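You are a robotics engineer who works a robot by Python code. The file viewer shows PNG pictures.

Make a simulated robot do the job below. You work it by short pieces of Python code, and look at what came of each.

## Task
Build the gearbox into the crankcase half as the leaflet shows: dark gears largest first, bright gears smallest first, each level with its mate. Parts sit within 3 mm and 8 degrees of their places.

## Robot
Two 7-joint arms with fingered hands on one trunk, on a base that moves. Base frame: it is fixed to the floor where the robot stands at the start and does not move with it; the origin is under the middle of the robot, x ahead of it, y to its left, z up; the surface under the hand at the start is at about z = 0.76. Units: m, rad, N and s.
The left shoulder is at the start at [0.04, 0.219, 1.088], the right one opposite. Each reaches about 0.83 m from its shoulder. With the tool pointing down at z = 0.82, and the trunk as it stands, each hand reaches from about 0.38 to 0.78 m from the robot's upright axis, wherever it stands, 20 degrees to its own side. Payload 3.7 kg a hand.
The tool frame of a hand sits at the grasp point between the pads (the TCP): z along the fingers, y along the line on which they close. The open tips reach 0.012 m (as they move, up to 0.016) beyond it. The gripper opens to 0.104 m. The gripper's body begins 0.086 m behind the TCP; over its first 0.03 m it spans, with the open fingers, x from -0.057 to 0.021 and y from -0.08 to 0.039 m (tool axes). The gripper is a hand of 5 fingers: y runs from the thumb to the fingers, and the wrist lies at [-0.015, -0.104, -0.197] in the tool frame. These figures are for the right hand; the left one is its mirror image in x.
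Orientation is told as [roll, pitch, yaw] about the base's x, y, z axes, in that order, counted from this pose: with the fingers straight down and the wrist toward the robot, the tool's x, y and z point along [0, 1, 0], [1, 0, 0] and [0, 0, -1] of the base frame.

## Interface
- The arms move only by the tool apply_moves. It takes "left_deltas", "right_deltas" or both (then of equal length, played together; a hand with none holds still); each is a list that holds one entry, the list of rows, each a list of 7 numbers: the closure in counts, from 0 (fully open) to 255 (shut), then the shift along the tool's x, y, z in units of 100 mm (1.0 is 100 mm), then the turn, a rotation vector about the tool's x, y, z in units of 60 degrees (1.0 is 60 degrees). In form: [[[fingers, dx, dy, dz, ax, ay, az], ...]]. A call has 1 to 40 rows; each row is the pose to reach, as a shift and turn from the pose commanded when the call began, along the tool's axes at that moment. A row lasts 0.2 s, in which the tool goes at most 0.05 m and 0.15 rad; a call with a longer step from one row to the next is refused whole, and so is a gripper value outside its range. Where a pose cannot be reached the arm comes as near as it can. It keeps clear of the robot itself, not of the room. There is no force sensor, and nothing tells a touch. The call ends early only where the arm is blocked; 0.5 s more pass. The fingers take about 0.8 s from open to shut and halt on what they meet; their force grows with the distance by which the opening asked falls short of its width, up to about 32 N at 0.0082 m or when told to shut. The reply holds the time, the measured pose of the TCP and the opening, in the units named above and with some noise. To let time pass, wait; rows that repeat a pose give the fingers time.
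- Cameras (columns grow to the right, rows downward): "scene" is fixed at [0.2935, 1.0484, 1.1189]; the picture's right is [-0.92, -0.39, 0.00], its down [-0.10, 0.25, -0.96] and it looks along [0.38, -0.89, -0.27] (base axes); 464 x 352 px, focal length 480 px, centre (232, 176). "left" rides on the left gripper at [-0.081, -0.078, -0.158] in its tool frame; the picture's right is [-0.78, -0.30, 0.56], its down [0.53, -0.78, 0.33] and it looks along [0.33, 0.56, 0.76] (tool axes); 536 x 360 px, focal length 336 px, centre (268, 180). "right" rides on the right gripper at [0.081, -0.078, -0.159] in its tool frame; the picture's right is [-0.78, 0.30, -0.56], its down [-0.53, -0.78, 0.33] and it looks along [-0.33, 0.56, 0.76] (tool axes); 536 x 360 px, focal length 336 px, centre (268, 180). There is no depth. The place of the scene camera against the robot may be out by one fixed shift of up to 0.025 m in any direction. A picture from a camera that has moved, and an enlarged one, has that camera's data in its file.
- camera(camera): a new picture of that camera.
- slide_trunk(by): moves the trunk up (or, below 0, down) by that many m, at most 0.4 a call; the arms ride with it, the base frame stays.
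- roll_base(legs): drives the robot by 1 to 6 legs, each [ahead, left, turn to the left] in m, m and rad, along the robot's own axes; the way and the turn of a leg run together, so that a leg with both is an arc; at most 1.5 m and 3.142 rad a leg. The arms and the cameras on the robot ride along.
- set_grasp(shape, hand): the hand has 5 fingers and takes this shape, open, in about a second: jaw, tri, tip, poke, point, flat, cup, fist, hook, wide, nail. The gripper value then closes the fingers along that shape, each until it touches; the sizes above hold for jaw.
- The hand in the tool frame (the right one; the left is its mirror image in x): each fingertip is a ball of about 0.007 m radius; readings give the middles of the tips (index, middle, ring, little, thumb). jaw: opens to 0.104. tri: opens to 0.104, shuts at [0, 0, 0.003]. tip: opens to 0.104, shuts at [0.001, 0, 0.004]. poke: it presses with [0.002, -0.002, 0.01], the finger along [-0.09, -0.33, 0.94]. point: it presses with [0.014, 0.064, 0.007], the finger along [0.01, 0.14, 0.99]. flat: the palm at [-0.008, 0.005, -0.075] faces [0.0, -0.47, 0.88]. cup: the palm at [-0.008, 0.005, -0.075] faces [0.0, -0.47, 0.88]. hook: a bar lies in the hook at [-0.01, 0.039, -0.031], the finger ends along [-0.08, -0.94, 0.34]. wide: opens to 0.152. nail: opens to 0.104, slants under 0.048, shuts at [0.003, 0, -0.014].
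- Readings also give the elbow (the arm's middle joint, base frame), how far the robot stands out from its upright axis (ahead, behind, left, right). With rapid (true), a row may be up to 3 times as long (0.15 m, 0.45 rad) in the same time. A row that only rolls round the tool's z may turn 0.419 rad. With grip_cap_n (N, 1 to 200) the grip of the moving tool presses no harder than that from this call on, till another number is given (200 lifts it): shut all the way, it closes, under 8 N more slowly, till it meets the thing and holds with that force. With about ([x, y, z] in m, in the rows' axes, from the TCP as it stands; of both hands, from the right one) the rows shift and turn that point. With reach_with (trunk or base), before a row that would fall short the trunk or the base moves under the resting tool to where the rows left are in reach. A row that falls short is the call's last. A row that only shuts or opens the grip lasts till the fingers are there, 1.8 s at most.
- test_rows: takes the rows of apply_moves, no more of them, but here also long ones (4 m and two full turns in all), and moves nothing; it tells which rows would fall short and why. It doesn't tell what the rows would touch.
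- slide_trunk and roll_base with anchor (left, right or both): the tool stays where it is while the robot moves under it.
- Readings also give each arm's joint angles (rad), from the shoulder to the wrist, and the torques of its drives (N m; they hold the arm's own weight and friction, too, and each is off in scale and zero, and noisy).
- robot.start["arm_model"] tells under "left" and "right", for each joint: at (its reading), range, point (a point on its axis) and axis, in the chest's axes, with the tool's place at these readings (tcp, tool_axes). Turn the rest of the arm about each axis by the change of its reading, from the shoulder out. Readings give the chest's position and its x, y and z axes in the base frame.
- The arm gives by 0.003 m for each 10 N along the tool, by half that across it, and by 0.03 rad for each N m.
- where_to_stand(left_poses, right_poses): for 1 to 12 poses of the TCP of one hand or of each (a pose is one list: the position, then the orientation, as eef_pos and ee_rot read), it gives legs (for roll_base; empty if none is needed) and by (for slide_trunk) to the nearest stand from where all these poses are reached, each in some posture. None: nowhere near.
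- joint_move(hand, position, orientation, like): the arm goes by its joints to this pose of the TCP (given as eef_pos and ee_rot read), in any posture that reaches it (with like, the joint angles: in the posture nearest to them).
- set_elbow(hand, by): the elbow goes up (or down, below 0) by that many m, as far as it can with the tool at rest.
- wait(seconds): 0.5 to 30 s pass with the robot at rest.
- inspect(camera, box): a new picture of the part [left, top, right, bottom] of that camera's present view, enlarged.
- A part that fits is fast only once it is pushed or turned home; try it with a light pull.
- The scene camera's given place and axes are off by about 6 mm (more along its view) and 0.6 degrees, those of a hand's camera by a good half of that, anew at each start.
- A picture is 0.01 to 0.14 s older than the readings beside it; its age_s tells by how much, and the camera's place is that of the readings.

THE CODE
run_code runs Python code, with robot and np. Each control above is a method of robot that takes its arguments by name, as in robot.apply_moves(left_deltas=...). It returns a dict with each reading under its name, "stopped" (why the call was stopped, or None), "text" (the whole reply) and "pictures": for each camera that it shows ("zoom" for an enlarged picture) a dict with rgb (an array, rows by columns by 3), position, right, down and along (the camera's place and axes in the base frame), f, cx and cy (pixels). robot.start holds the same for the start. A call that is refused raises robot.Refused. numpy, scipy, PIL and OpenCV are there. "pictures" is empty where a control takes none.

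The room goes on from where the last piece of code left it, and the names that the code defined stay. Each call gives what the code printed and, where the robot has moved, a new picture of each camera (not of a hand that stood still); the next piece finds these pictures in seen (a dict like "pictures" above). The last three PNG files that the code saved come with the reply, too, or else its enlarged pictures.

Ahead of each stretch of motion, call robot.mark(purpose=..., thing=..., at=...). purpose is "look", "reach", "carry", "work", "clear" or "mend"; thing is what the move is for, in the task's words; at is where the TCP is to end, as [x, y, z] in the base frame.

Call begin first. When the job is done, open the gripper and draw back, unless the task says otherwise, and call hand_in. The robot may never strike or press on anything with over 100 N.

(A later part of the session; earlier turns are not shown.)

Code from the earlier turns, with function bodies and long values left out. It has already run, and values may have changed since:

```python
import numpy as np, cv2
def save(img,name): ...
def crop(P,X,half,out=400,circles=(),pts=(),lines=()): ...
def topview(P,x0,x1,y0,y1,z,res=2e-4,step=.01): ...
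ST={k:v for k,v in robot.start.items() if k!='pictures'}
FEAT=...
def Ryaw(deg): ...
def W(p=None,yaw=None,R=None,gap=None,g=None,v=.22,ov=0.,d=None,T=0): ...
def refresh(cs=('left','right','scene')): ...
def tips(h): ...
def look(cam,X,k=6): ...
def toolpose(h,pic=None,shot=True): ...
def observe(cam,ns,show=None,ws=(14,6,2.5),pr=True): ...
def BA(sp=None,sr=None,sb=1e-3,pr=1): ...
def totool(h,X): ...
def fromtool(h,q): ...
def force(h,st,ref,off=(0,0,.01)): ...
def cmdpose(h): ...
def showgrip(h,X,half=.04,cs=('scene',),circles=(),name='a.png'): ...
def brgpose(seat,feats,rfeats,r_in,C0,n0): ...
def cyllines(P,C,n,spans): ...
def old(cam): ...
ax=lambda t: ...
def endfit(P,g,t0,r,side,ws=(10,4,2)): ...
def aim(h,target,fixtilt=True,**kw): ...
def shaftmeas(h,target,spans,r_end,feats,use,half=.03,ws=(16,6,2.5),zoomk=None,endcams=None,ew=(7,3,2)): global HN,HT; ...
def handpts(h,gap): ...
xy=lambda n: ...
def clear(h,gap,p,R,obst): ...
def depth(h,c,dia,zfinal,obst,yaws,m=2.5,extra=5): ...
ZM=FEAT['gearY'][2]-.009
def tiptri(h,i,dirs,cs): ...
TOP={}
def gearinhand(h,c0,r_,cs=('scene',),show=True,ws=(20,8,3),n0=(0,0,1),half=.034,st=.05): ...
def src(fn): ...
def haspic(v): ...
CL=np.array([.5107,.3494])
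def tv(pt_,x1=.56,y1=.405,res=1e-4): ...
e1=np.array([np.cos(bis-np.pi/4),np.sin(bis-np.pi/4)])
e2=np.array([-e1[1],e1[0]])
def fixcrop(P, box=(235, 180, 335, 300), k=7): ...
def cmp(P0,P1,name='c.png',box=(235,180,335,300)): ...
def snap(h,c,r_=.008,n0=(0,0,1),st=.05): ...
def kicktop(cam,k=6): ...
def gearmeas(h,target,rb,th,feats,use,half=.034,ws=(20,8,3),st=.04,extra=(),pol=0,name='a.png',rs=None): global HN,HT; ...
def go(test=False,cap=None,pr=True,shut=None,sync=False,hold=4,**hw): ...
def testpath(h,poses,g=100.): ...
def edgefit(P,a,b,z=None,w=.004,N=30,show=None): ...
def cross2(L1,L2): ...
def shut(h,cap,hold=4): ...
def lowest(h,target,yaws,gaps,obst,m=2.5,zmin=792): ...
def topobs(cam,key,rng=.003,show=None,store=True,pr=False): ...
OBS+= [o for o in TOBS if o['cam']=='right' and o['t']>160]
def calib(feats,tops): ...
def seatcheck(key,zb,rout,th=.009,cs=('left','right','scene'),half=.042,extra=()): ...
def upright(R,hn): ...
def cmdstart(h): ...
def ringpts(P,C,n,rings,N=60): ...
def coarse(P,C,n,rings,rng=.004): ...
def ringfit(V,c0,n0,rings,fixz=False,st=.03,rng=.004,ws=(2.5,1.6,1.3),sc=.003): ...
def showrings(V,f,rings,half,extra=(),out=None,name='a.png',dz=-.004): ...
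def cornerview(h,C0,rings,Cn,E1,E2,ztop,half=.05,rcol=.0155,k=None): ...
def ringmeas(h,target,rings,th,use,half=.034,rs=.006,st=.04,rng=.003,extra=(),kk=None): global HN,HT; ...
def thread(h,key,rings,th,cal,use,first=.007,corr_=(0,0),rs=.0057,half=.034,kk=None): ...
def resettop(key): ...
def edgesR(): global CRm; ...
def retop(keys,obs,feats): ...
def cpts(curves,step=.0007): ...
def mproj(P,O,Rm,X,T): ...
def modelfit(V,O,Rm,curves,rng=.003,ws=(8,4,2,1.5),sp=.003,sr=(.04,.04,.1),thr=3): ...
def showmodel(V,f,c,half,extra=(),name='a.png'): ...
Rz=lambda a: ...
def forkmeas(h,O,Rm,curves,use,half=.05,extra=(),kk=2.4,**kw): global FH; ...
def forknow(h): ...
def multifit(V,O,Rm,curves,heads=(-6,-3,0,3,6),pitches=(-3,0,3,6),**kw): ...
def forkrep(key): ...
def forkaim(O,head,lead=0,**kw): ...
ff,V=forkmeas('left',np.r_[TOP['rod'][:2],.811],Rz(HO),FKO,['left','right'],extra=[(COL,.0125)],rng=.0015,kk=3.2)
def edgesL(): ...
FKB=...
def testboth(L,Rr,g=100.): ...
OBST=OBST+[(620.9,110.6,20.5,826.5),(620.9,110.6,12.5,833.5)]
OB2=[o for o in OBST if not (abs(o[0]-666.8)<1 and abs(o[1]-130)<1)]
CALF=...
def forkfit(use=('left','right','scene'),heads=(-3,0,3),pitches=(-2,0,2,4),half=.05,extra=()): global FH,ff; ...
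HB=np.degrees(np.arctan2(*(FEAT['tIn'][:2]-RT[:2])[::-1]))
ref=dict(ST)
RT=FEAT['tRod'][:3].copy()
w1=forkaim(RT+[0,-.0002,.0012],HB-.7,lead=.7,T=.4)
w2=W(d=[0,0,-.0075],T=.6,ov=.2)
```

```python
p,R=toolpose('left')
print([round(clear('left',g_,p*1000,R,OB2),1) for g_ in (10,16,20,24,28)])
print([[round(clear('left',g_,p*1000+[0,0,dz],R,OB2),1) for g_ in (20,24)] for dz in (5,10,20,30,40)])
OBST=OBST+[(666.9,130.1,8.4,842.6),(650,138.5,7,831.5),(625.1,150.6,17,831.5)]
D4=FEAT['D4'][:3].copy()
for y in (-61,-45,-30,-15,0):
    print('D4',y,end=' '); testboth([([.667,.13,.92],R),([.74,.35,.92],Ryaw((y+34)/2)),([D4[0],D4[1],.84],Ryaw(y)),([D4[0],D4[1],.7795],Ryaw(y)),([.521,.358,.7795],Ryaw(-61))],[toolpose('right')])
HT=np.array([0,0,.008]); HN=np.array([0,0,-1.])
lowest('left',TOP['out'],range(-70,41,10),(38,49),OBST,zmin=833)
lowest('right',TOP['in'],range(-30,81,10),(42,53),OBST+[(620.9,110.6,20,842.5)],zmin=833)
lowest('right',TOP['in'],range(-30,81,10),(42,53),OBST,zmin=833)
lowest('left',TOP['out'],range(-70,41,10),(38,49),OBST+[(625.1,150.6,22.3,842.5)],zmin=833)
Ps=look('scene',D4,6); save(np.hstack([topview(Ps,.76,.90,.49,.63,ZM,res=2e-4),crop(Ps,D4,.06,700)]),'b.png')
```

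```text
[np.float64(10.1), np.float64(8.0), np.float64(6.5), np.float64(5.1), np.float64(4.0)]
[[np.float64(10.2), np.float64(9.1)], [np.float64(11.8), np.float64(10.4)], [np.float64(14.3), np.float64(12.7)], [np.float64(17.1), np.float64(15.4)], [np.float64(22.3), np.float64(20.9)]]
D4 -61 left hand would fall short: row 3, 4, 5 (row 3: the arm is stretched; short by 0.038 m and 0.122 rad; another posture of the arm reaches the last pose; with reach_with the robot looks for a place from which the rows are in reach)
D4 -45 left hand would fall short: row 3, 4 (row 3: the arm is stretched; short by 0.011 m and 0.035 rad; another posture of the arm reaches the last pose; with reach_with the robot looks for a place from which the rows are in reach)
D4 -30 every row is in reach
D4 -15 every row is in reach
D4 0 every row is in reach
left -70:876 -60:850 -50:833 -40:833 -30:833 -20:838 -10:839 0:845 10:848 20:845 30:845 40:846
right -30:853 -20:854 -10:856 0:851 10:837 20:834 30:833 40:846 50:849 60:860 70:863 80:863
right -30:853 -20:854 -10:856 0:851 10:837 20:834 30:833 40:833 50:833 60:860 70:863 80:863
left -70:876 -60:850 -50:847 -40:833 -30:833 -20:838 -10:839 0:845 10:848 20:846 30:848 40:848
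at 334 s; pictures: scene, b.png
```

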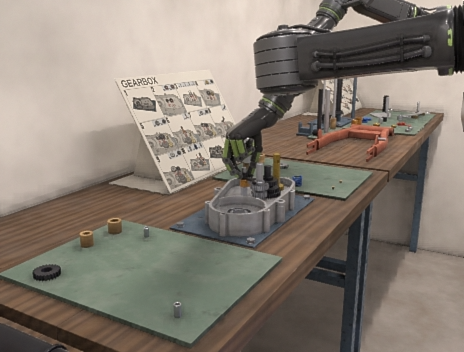

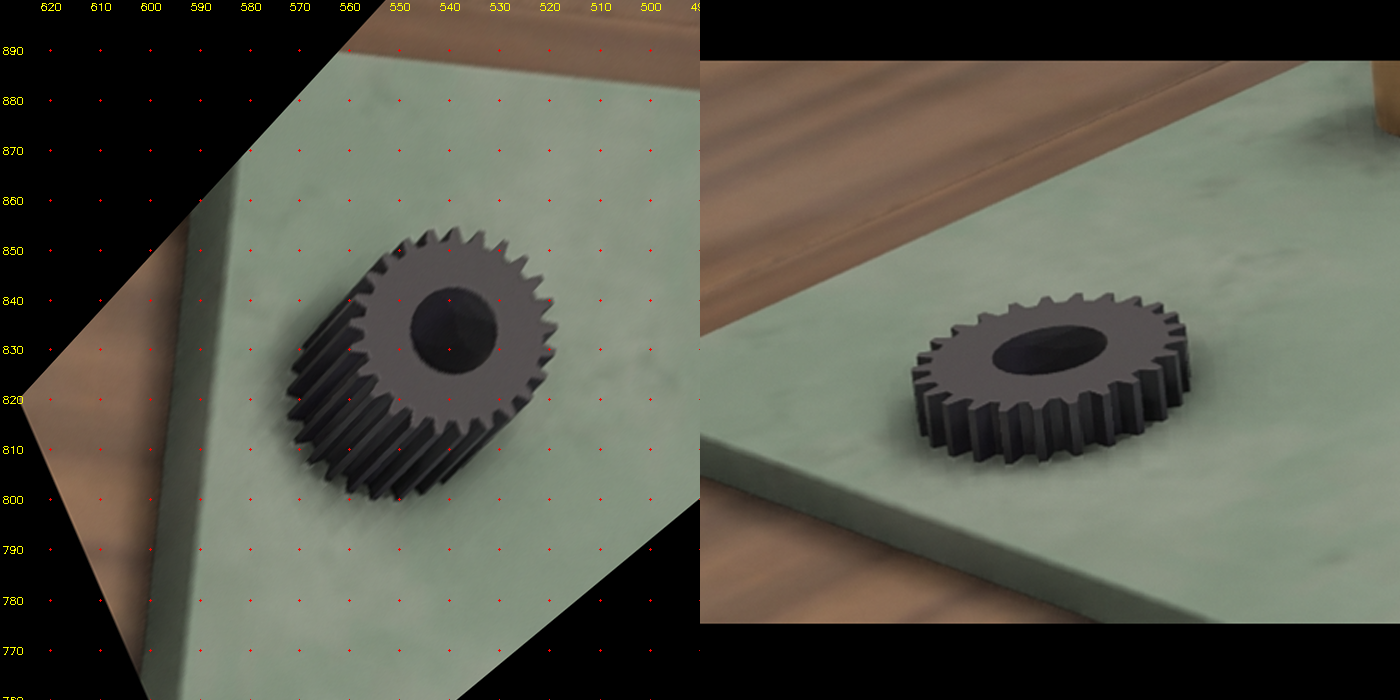

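```python
p,R=toolpose('left')
robot.mark(purpose='clear',thing='black shift fork',at=[float(x) for x in p+[0,0,.06]])
r=go(left=[W(gap=.021,T=.6),W(d=[0,.002,.062],v=.14,ov=.0)])
robot.mark(purpose='reach',thing='smallest dark gear',at=[float(D4[0]),float(D4[1]),.784])
wl=[W([D4[0]-.006,D4[1]-.012,.85],yaw=-20,gap=.049,v=.3),W([D4[0],D4[1],.7845],ov=.4,v=.12)]
r=go(left=wl,sync=True)
refresh()
RF=[(.0085,0,None)]
c0=np.r_[D4[:2],.778]
Pl=look('left',c0,3); g=ringfit([Pl],c0,(0,0,1),RF,fixz=True,st=.01,rng=.005); print(np.round(g['C']*1000,2),g['med'],'in hand',np.round(totool('left',g['C'])*1000,2))
V=showgrip('left',g['C'],.04,circles=[(g['C'],.0085),(g['C'],.0205)],name='b.png')
O_=np.r_[RT[:2],.8266]; c=O_+Rz(HB)@[.022,0,.006]
V=[look('right',c,5),look('scene',c,6)]
f=modelfit(V,O_,Rz(HB),FKB,rng=.0015); print('fork',np.round(f['O']*1000,2),np.round(f['tilt'],2),f['head'],f['med']); showmodel(V,f,c,.045)
```

```text
left t 336.6 n 7 at [668.17 132.67 900.66] rpy [ 6.11  0.73 34.03] err [ 1.85  2.17 -0.65] [-0.03  0.02  0.07] gap 0.0215 stopped None
left t 340.5 n 17 at [820.62 551.35 781.6 ] rpy [ -0.21   0.24 -19.93] err [ 0.39 -0.91 -2.9 ] [-0.12  0.3   0.07] gap 0.0478 stopped None
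[819.81 551.56 778.  ] [(99, 0.14)] in hand [-0.07 -0.82  3.6 ]
fork [664.99 130.23 826.72] [ 0.46 -0.28] 152.16881112417147 [(141, 0.15), (116, 0.26)]
at 340 s; pictures: scene, left, b.png, a.png
```

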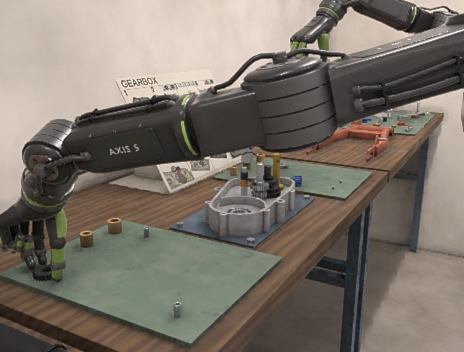

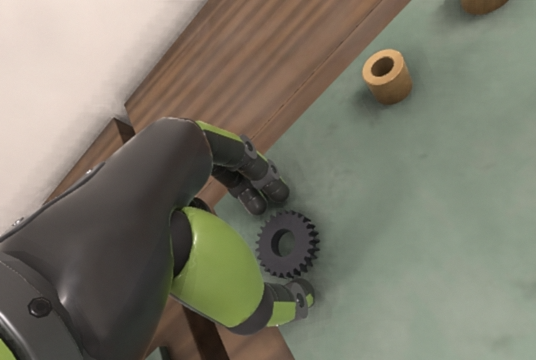

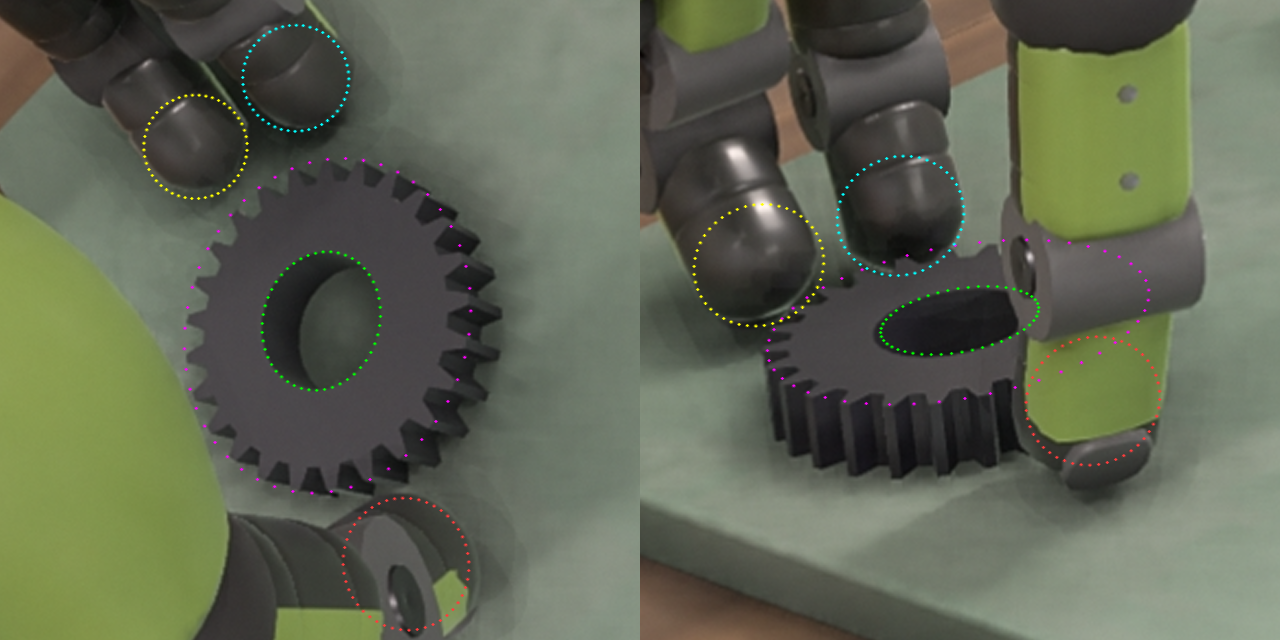

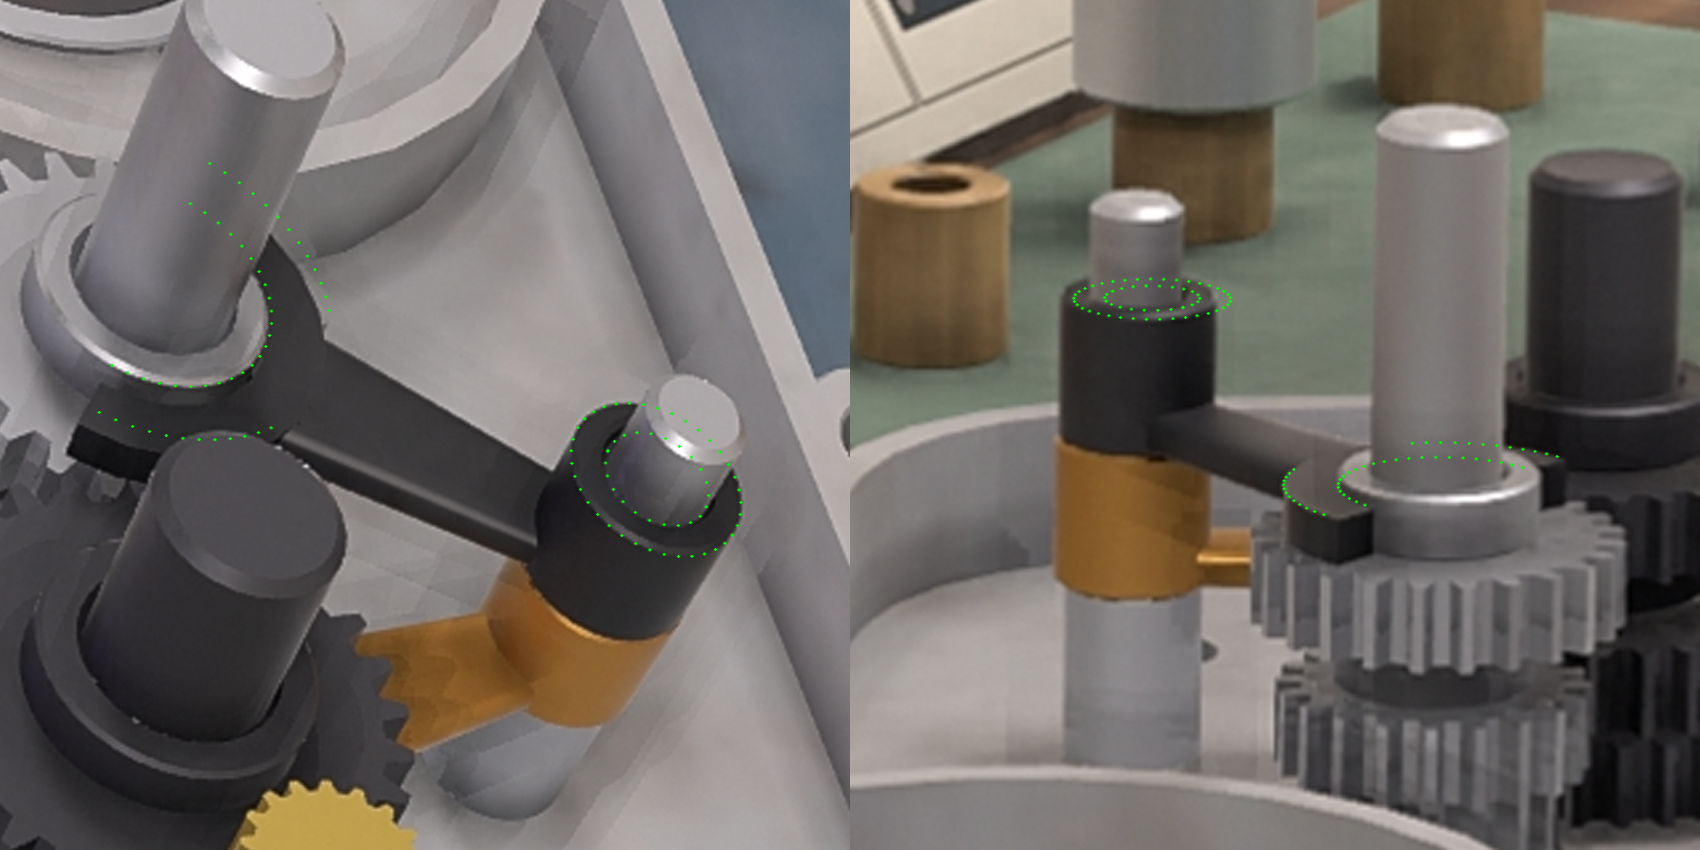

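```python
p,R=toolpose('left'); d=g['C']-p; d[2]=.7798-p[2]
r=go(left=[W(d=d,T=.4)],shut='left',cap=3,hold=3)
c0=g['C'].copy(); Pl=look('left',c0,3); g=ringfit([Pl],c0,(0,0,1),RF,fixz=True,st=.01,rng=.004); q=totool('left',g['C']); print(np.round(g['C']*1000,2),g['med'],'in hand',np.round(q*1000,2),(np.array(ST['left_fingertips'])[[0,1,4]]*1000).round(1).tolist())
print(np.round(cmdstart('left')[0]*1000,2))
showgrip('left',g['C'],.04,circles=[(g['C'],.0085),(g['C'],.0205)],name='b.png');
```

```text
left t 343.6 n 2 at [820.07 551.95 782.35] rpy [ -0.11   0.24 -19.85] err [0.26 0.39 2.55] [ 0.1  -0.04  0.08] gap 0.0281 stopped None
[819.14 552.85 778.  ] [(100, 0.17)] in hand [ 0.53 -1.16  4.36] [[-9.0, 18.8, 4.4], [9.5, 20.9, 4.1], [0.4, -24.8, 3.3]]
[818.56 552.39 782.74]
at 344 s; pictures: scene, left, b.png
```

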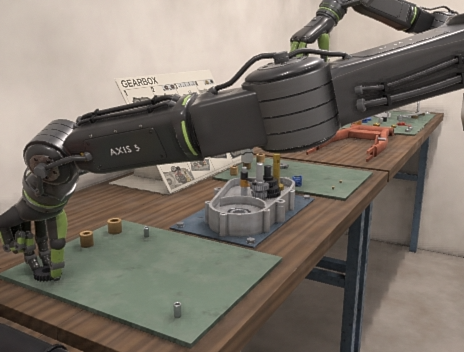

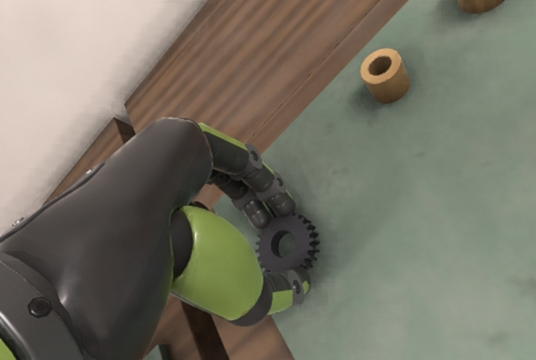

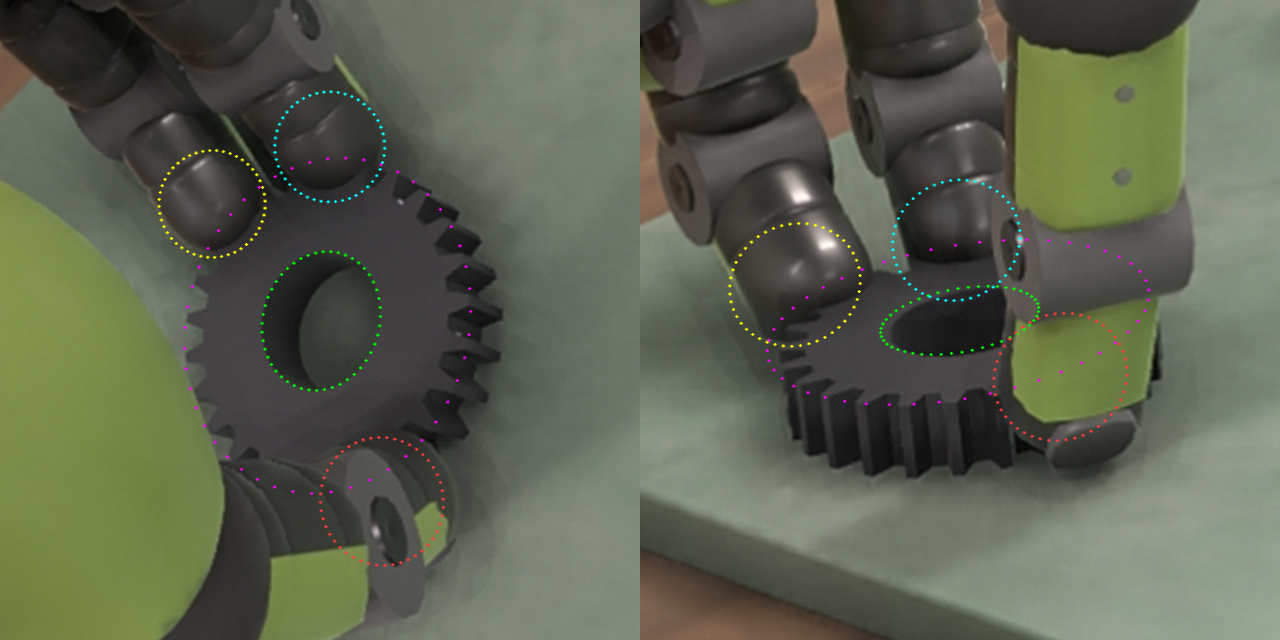

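```python
cg=np.r_[CL+e1*.0085+e2*.0085,.778]; Rc=Ryaw(-61); pc=cg-Rc@np.r_[q[:2],0]; pc[2]=.7795
robot.mark(purpose='carry',thing='smallest dark gear',at=[float(x) for x in pc])
wl=[W(d=[-.002,-.001,-.0030],T=.5),W(pc,R=Rc,v=.15,ov=.3)]
r=go(left=wl,sync=True)
refresh()
print((np.array(ST['left_fingertips'])[[0,1,4]]*1000).round(1).tolist())
CLm=edgesL()
c1,Pg=cornerview('left',fromtool('left',q),RF,CLm,e1,e2,.778,rcol=.018)
```

```text
left t 347.9 n 20 at [520.65 355.09 778.85] rpy [  0.11  -0.27 -61.19] err [ 0.51 -0.6  -0.65] [-0.18 -0.22 -0.19] gap 0.0287 stopped None
[[-9.0, 18.8, 4.4], [9.5, 20.9, 4.1], [0.4, -24.8, 3.3]]
  edge off -0.33 slope 0.56 deg med 0.04 n 12
  edge off -0.71 slope -0.65 deg med 0.04 n 12
corner seen at [510.  349.1]
gear [520.31 357.21 778.  ] [(81, 0.12)] tilt [-0.2 -0. ] inside [9.4 9.1] in hand [ 0.72 -2.02  0.85] tips inside [[13.4, -13.6], [29.8, -4.7], [-3.8, 27.6]]
at 348 s; pictures: scene, left, a.png
```

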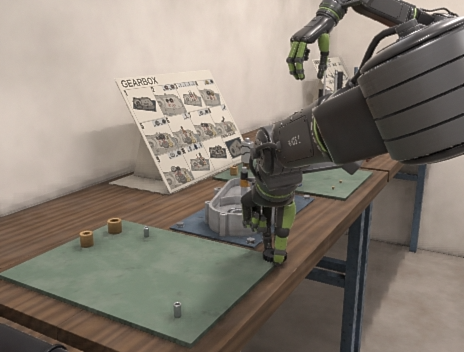

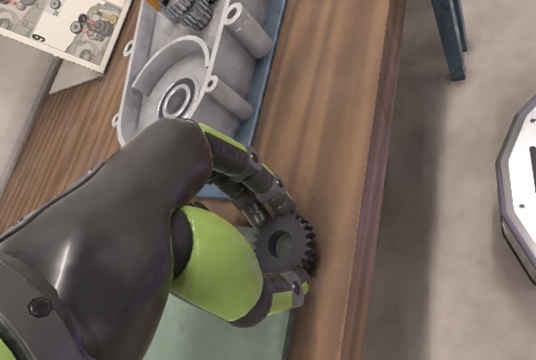

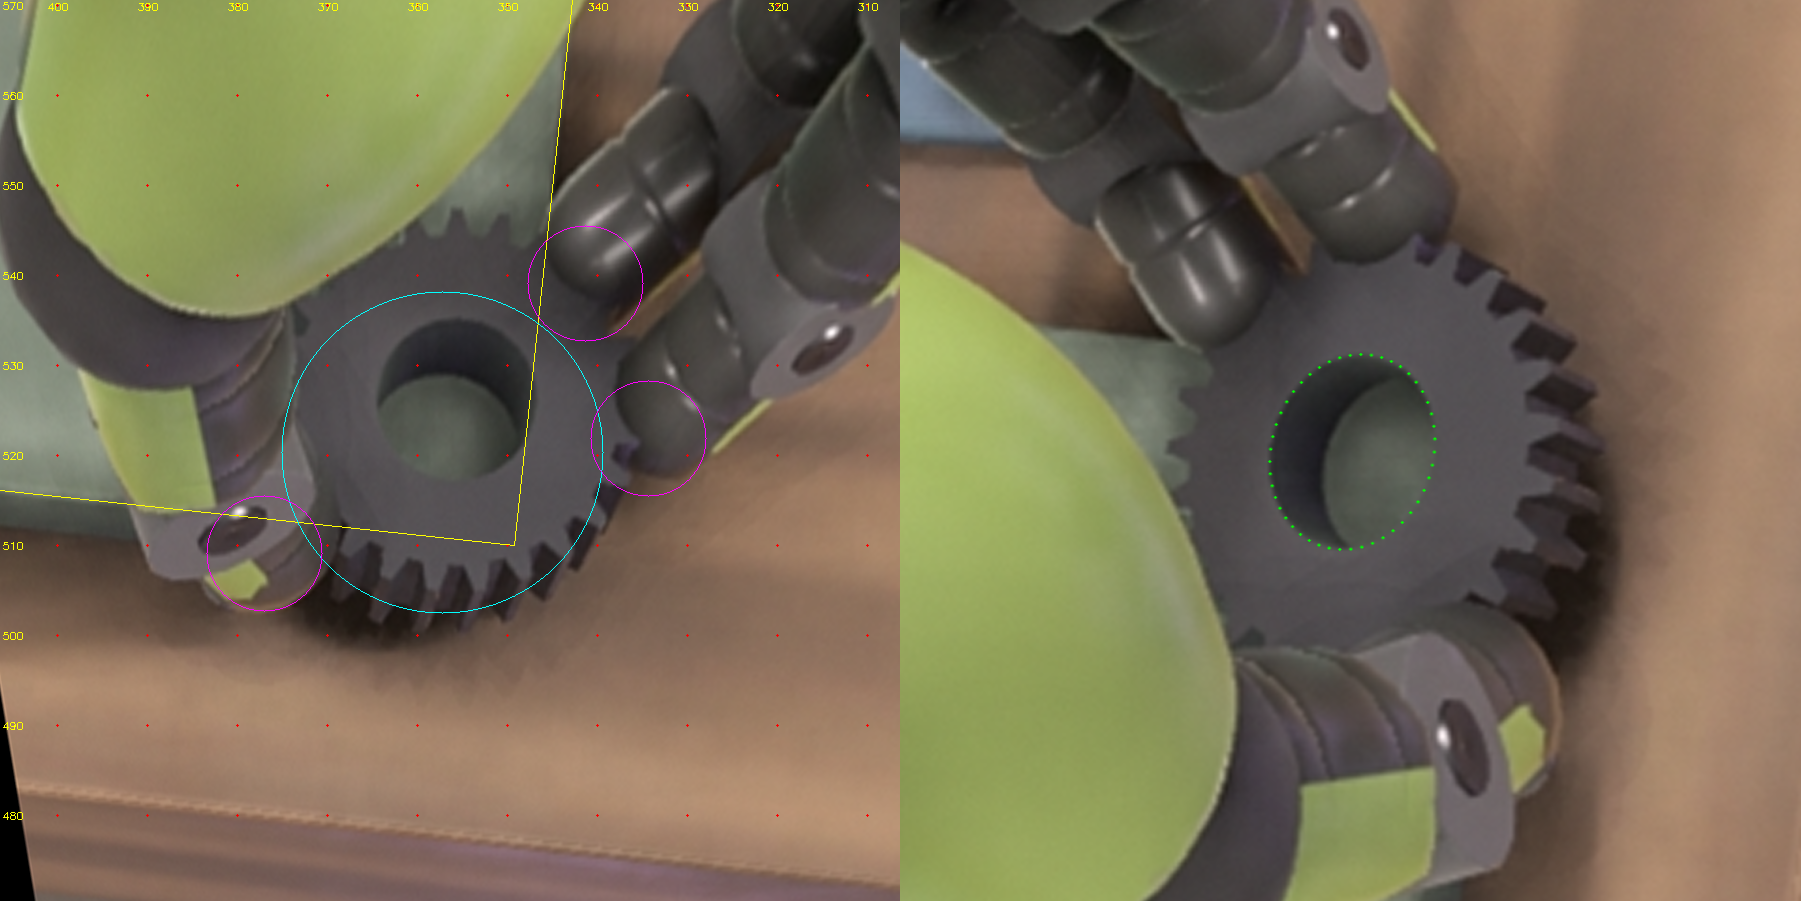

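```python
p,R=toolpose('left'); dxy=-e1*.0027-e2*.0021; cen=R@np.array([.0004,-.0005,0])
r=go(left=[W(d=[dxy[0],dxy[1],0],T=.5),W(gap=.040,T=.6),W(d=[cen[0],cen[1],.7764-p[2]],T=.4,ov=.3)])
refresh()
CLm=edgesL()
c1,Pg=cornerview('left',c1+np.r_[dxy,0],RF,CLm,e1,e2,.778,rcol=.018)
```

```text
left t 350.2 n 7 at [517.82 352.93 774.02] rpy [ -0.08  -0.15 -61.04] err [-0.04 -0.99 -2.38] [0.02 0.22 0.15] gap 0.0399 stopped None
  edge off -0.37 slope -3.74 deg med 0.17 n 12
  edge off -0.91 slope 0.07 deg med 0.05 n 12
corner seen at [509.8 349.1]
gear [516.97 354.3  778.  ] [(86, 0.2)] tilt [-0.9 -0.7] inside [6.6 5.9] in hand [-0.08 -1.6  -3.98] tips inside [[15.7, -22.2], [30.6, -11.8], [-9.4, 27.7]]
at 350 s; pictures: scene, left, a.png
```

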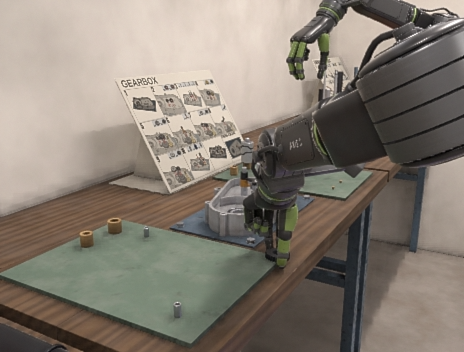

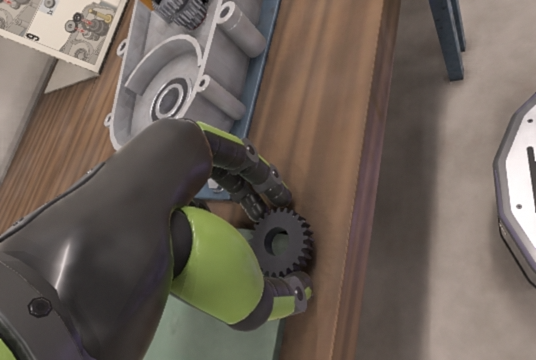

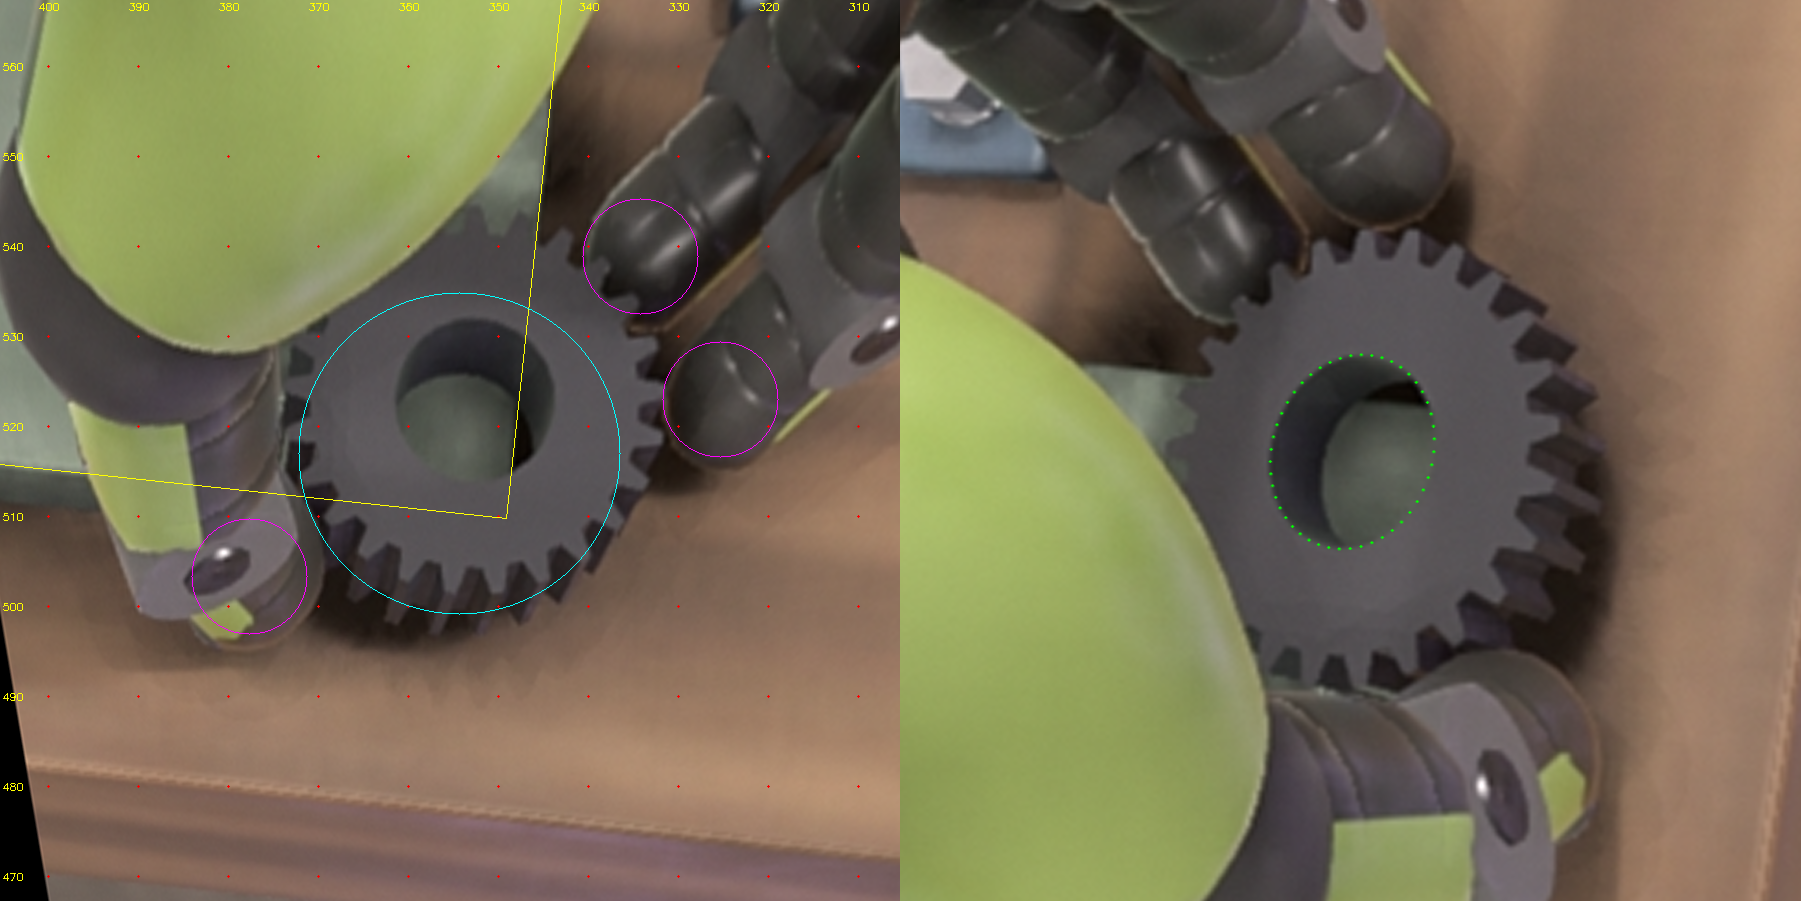

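```python
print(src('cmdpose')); print(np.round(cmdpose('left')*1000,2),np.round(cmdstart('left')[0]*1000,2),ST['left_eef_pos'],np.round(tips('left')[[0,1,4]]*1000,1))
print(ST['text'][:1500])
V=showgrip('left',c1,.04,circles=[(c1,.0085)],name='b.png')
```

```text
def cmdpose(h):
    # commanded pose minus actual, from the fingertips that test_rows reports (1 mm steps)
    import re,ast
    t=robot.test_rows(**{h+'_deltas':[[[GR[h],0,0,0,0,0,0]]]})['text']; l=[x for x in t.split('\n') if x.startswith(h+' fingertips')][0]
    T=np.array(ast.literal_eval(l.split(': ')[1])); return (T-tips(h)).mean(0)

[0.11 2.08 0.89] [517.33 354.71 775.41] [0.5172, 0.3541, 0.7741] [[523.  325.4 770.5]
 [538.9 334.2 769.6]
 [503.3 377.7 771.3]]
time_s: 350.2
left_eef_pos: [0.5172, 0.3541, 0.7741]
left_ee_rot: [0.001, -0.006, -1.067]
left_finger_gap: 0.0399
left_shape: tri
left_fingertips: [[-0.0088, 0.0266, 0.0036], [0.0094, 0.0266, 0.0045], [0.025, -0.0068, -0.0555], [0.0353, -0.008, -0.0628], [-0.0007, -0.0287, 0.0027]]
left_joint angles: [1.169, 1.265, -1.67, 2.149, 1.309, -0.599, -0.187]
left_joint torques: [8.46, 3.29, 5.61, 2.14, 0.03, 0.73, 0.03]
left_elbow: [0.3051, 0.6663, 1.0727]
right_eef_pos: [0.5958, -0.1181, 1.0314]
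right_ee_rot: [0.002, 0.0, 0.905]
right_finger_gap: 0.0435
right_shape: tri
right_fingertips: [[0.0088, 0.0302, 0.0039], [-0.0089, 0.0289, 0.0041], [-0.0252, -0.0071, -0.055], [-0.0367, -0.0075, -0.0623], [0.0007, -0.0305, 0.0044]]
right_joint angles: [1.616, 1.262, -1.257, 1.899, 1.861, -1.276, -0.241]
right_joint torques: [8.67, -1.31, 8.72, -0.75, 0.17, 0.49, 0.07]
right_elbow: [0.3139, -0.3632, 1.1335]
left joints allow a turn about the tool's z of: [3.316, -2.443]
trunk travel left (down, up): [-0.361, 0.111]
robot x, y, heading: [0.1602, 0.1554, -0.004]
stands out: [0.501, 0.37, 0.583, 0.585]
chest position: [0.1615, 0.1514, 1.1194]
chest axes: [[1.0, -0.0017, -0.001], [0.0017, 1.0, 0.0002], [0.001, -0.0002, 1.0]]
at 350 s; pictures: scene, b.png
```

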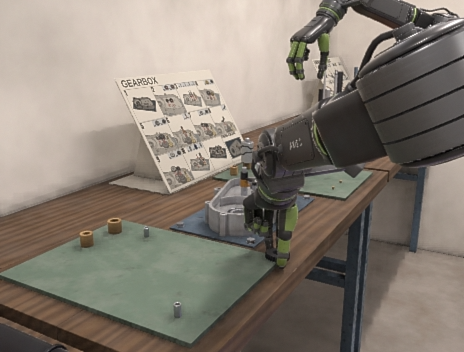

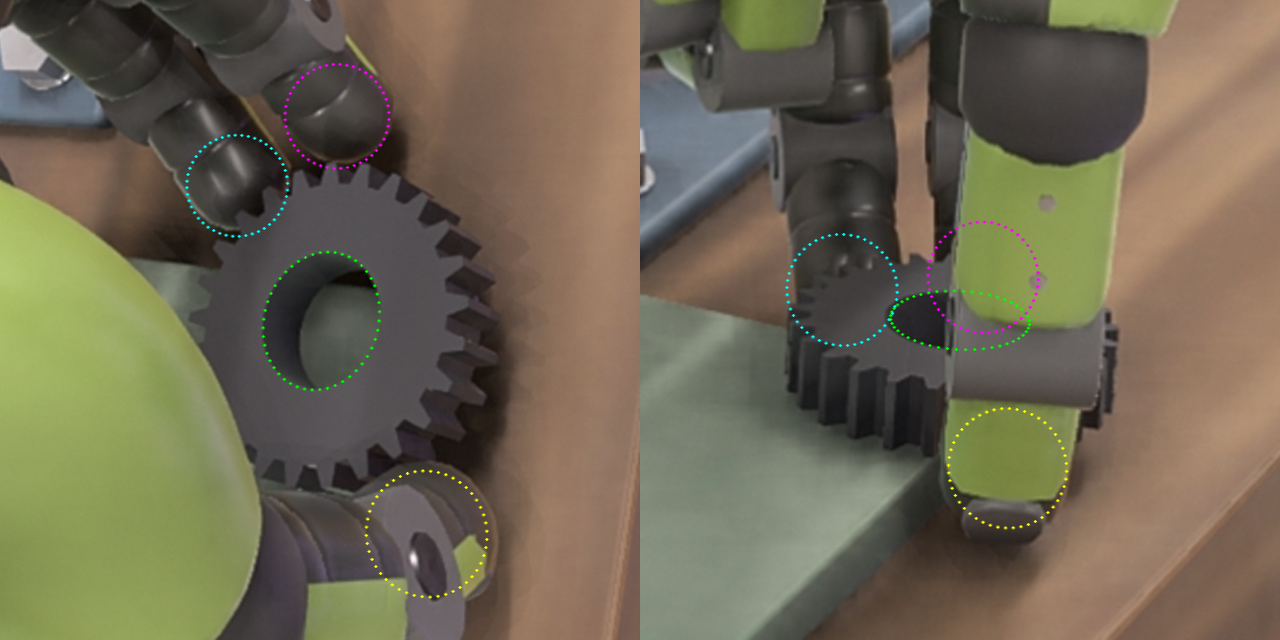

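```python
r=go(left=[W(d=[0,0,.0015],T=.4)],shut='left',cap=9,hold=5)
refresh()
print((np.array(ST['left_fingertips'])[[0,1,4]]*1000).round(1).tolist())
V=[look('left',c1,3.5),look('scene',c1,6)]
g=ringfit(V[:1],c1,(0,0,1),RF,fixz=True,st=.05,rng=.004); print(np.round(g['C']*1000,2),np.round(g['tilt'],1),g['med'],'in hand',np.round(totool('left',g['C'])*1000,2))
V=showgrip('left',g['C'],.04,circles=[(g['C'],.0085,g['n'])],name='b.png')
```

```text
left t 352.8 n 2 at [517.54 353.55 776.31] rpy [ -0.06  -0.19 -61.19] err [-0.28  0.63  0.79] [-0.03 -0.04 -0.14] gap 0.0303 stopped None
[[-9.4, 19.6, 4.5], [9.7, 20.9, 3.9], [1.0, -24.2, 2.9]]
[517.45 353.82 778.  ] [-1.3 -1. ] [(93, 0.15)] in hand [ 0.04 -0.28 -1.69]
at 353 s; pictures: scene, left, b.png
```

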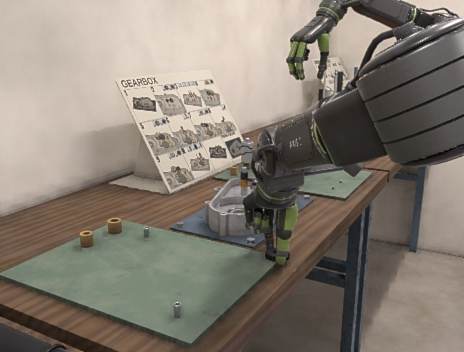

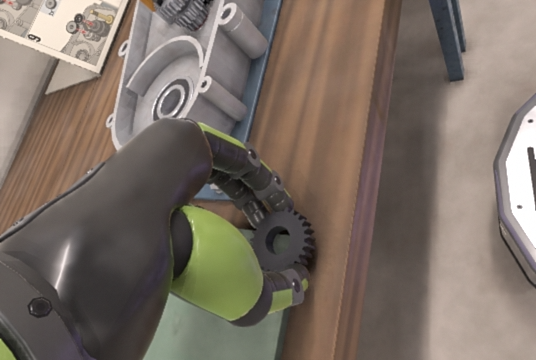

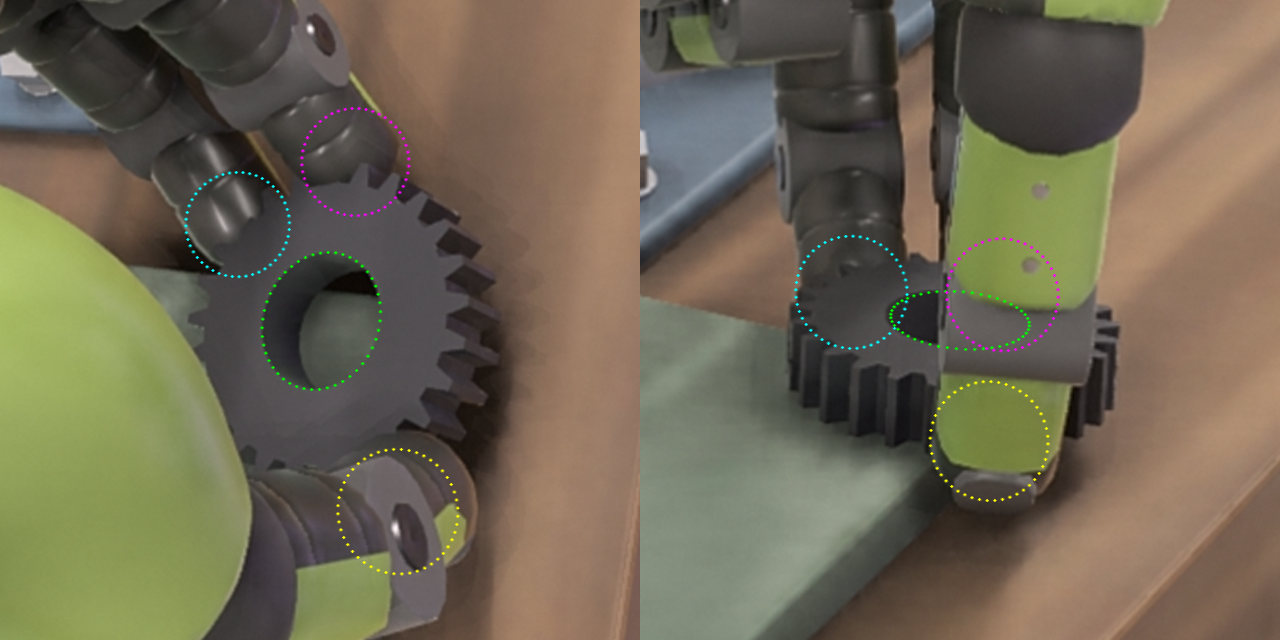

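```python
p,R=toolpose('left'); HT=totool('left',np.r_[g['C'][:2],ZM]); HN=R.T@np.array([0,0,1.]); print(np.round(HT*1000,2))
TO=FEAT['tOut'][:3].copy(); Rt=upright(Ryaw(-38),HN); pt=TO+[0,0,.009]-Rt@HT
robot.mark(purpose='carry',thing='smallest dark gear',at=[float(x) for x in pt])
wl=[W(d=[.002,0,.06],v=.14),W([pt[0],pt[1],.907],R=Rt,ov=.75,v=.2),W(pt,ov=.3,v=.08)]
pl=go(left=wl,sync=True,test=True)
for p_,R_,g_ in pl['left'][1]:
    b=(p_+R_@HT)*1000; cg_=min(np.hypot(max(np.hypot(b[0]-o[0],b[1]-o[1])-o[2]-20.5,0),max(b[2]-o[3],0)) for o in OBST)
    print(np.round(b),round(clear('left',32,p_*1000,R_,OBST),1),round(cg_,1))
```

```text
[ 0.05 -0.31  7.18]
14 rows every row is in reach
[517. 354. 783.] 90.2 193.0
[521. 347. 811.] 91.5 184.4
[529. 329. 835.] 84.3 165.3
[540. 304. 845.] 67.5 138.8
[553. 274. 853.] 50.6 107.9
[566. 241. 863.] 50.6 76.9
[581. 207. 872.] 31.4 44.8
[594. 175. 881.] 10.3 16.5
[606. 147. 889.] 16.0 18.8
[615. 126. 895.] 28.7 24.9
[620. 113. 898.] 30.1 29.2
[621. 111. 888.] 21.7 21.1
[621. 111. 873.] 15.4 12.8
[621. 111. 866.] 11.3 9.0
at 353 s; pictures: scene
```

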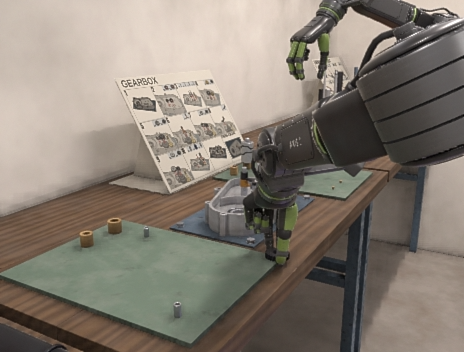

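```python
wl=[W(d=[.002,0,.095],v=.14),W([pt[0],pt[1],.908],R=Rt,ov=.8,v=.2),W(pt,ov=.3,v=.08)]
r=go(left=wl,sync=True)
refresh()
print((np.array(ST['left_fingertips'])[[0,1,4]]*1000).round(1).tolist())
CALD=({'left':['dowF','drumH','dowN'],'right':['dowN','crankI','drumH','dowF']},{'left':['rod','in'],'right':['rod','in']})
calib(*CALD); TOP['out']=FEAT['tOut'][:3].copy()
RF2=[(.0085,0,None),(.0085,-.009,'far')]
f,V=ringmeas('left',TOP['out'],RF,.009,('left','right','scene'),rs=.0072,half=.036)
```

```text
left t 356.7 n 14 at [622.46 111.67 870.79] rpy [  0.09  -0.17 -38.13] err [ 1.4   1.05 -2.11] [ 0.14 -0.07 -0.13] gap 0.0299 stopped None
[[-7.8, 20.1, 3.5], [9.7, 20.9, 3.9], [1.0, -24.2, 2.9]]
left dowN out of view
   used [('r', 'dowN'), ('r', 'crankI'), ('r', 'drumH'), ('l', 'tRod'), ('r', 'tRod'), ('r', 'tIn')]
underside-target [2.32 3.   7.37] tilt [-0.49 -2.46] [(16, 0.56), (33, 0.46), (86, 0.22)] in hand [-0.4  -0.45  8.15] was [ 0.05 -0.31  7.18]
at 357 s; pictures: scene, left, a.png
```

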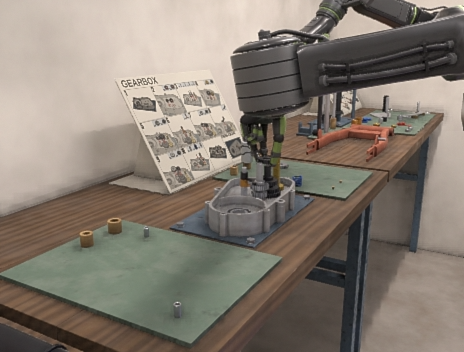

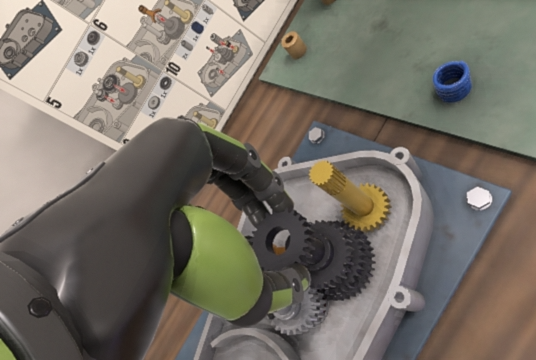

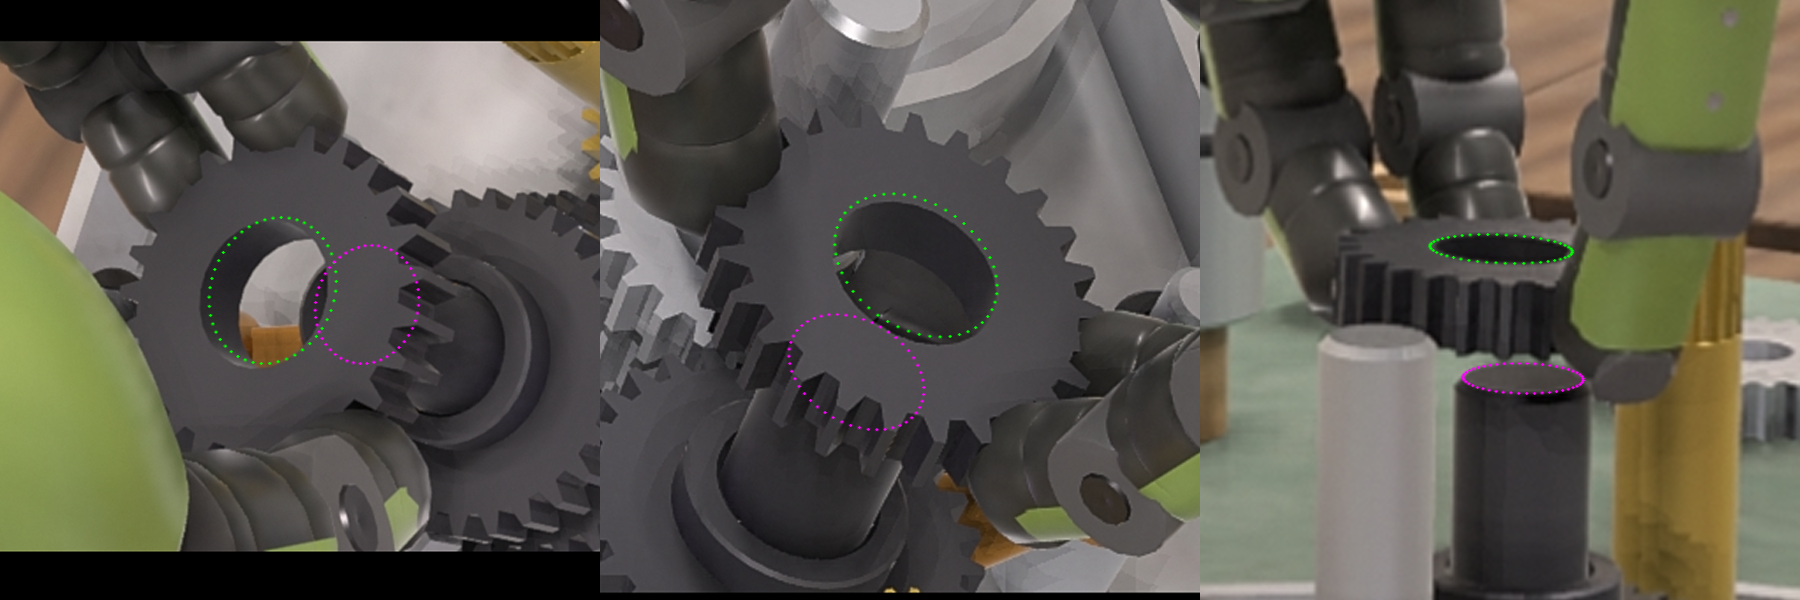

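```python
OBS[:]=[o for o in OBS if not(o['t']==ST['time_s'] and o['cam']=='left')]
sh=[]; observe('left',['b4','b5','b6'],ws=(14,6,2.5),show=sh); BA(pr=0)
print([(o['cam'][0],o['n']) for o in OBS if o['t']==ST['time_s']])
print({k:np.round(FEAT[k]*1000,2).tolist() for k in ('b4','b5','b6','tOut')})
f,V=ringmeas('left',TOP['out'],RF,.009,('left','right','scene'),rs=.0072,half=.036)
```

```text
left b4 BAD [-0.39 -0.  ] dr 1.23 med 0.69 [27]
left b5 BAD [0.64 1.45] dr 0.12 med 0.62 [64]
left b6 ok [1.19 1.93] dr 0.05 med 0.15 [95]
[('r', 'dowN'), ('r', 'crankI'), ('r', 'drumH'), ('r', 'tRod'), ('r', 'tIn'), ('l', 'b6')]
{'b4': [566.39, 112.15, 808.43, 3.1], 'b5': [603.34, 23.79, 808.65, 3.04], 'b6': [694.07, 55.96, 808.43, 2.97], 'tOut': [620.86, 110.83, 856.72, 7.16]}
underside-target [2.17 2.14 7.17] tilt [-1.09 -2.49] [(23, 0.6), (96, 0.13), (90, 0.13)] in hand [ 1.34 -0.38  6.91] was [-0.4  -0.45  8.15]
at 357 s; pictures: a.png
```

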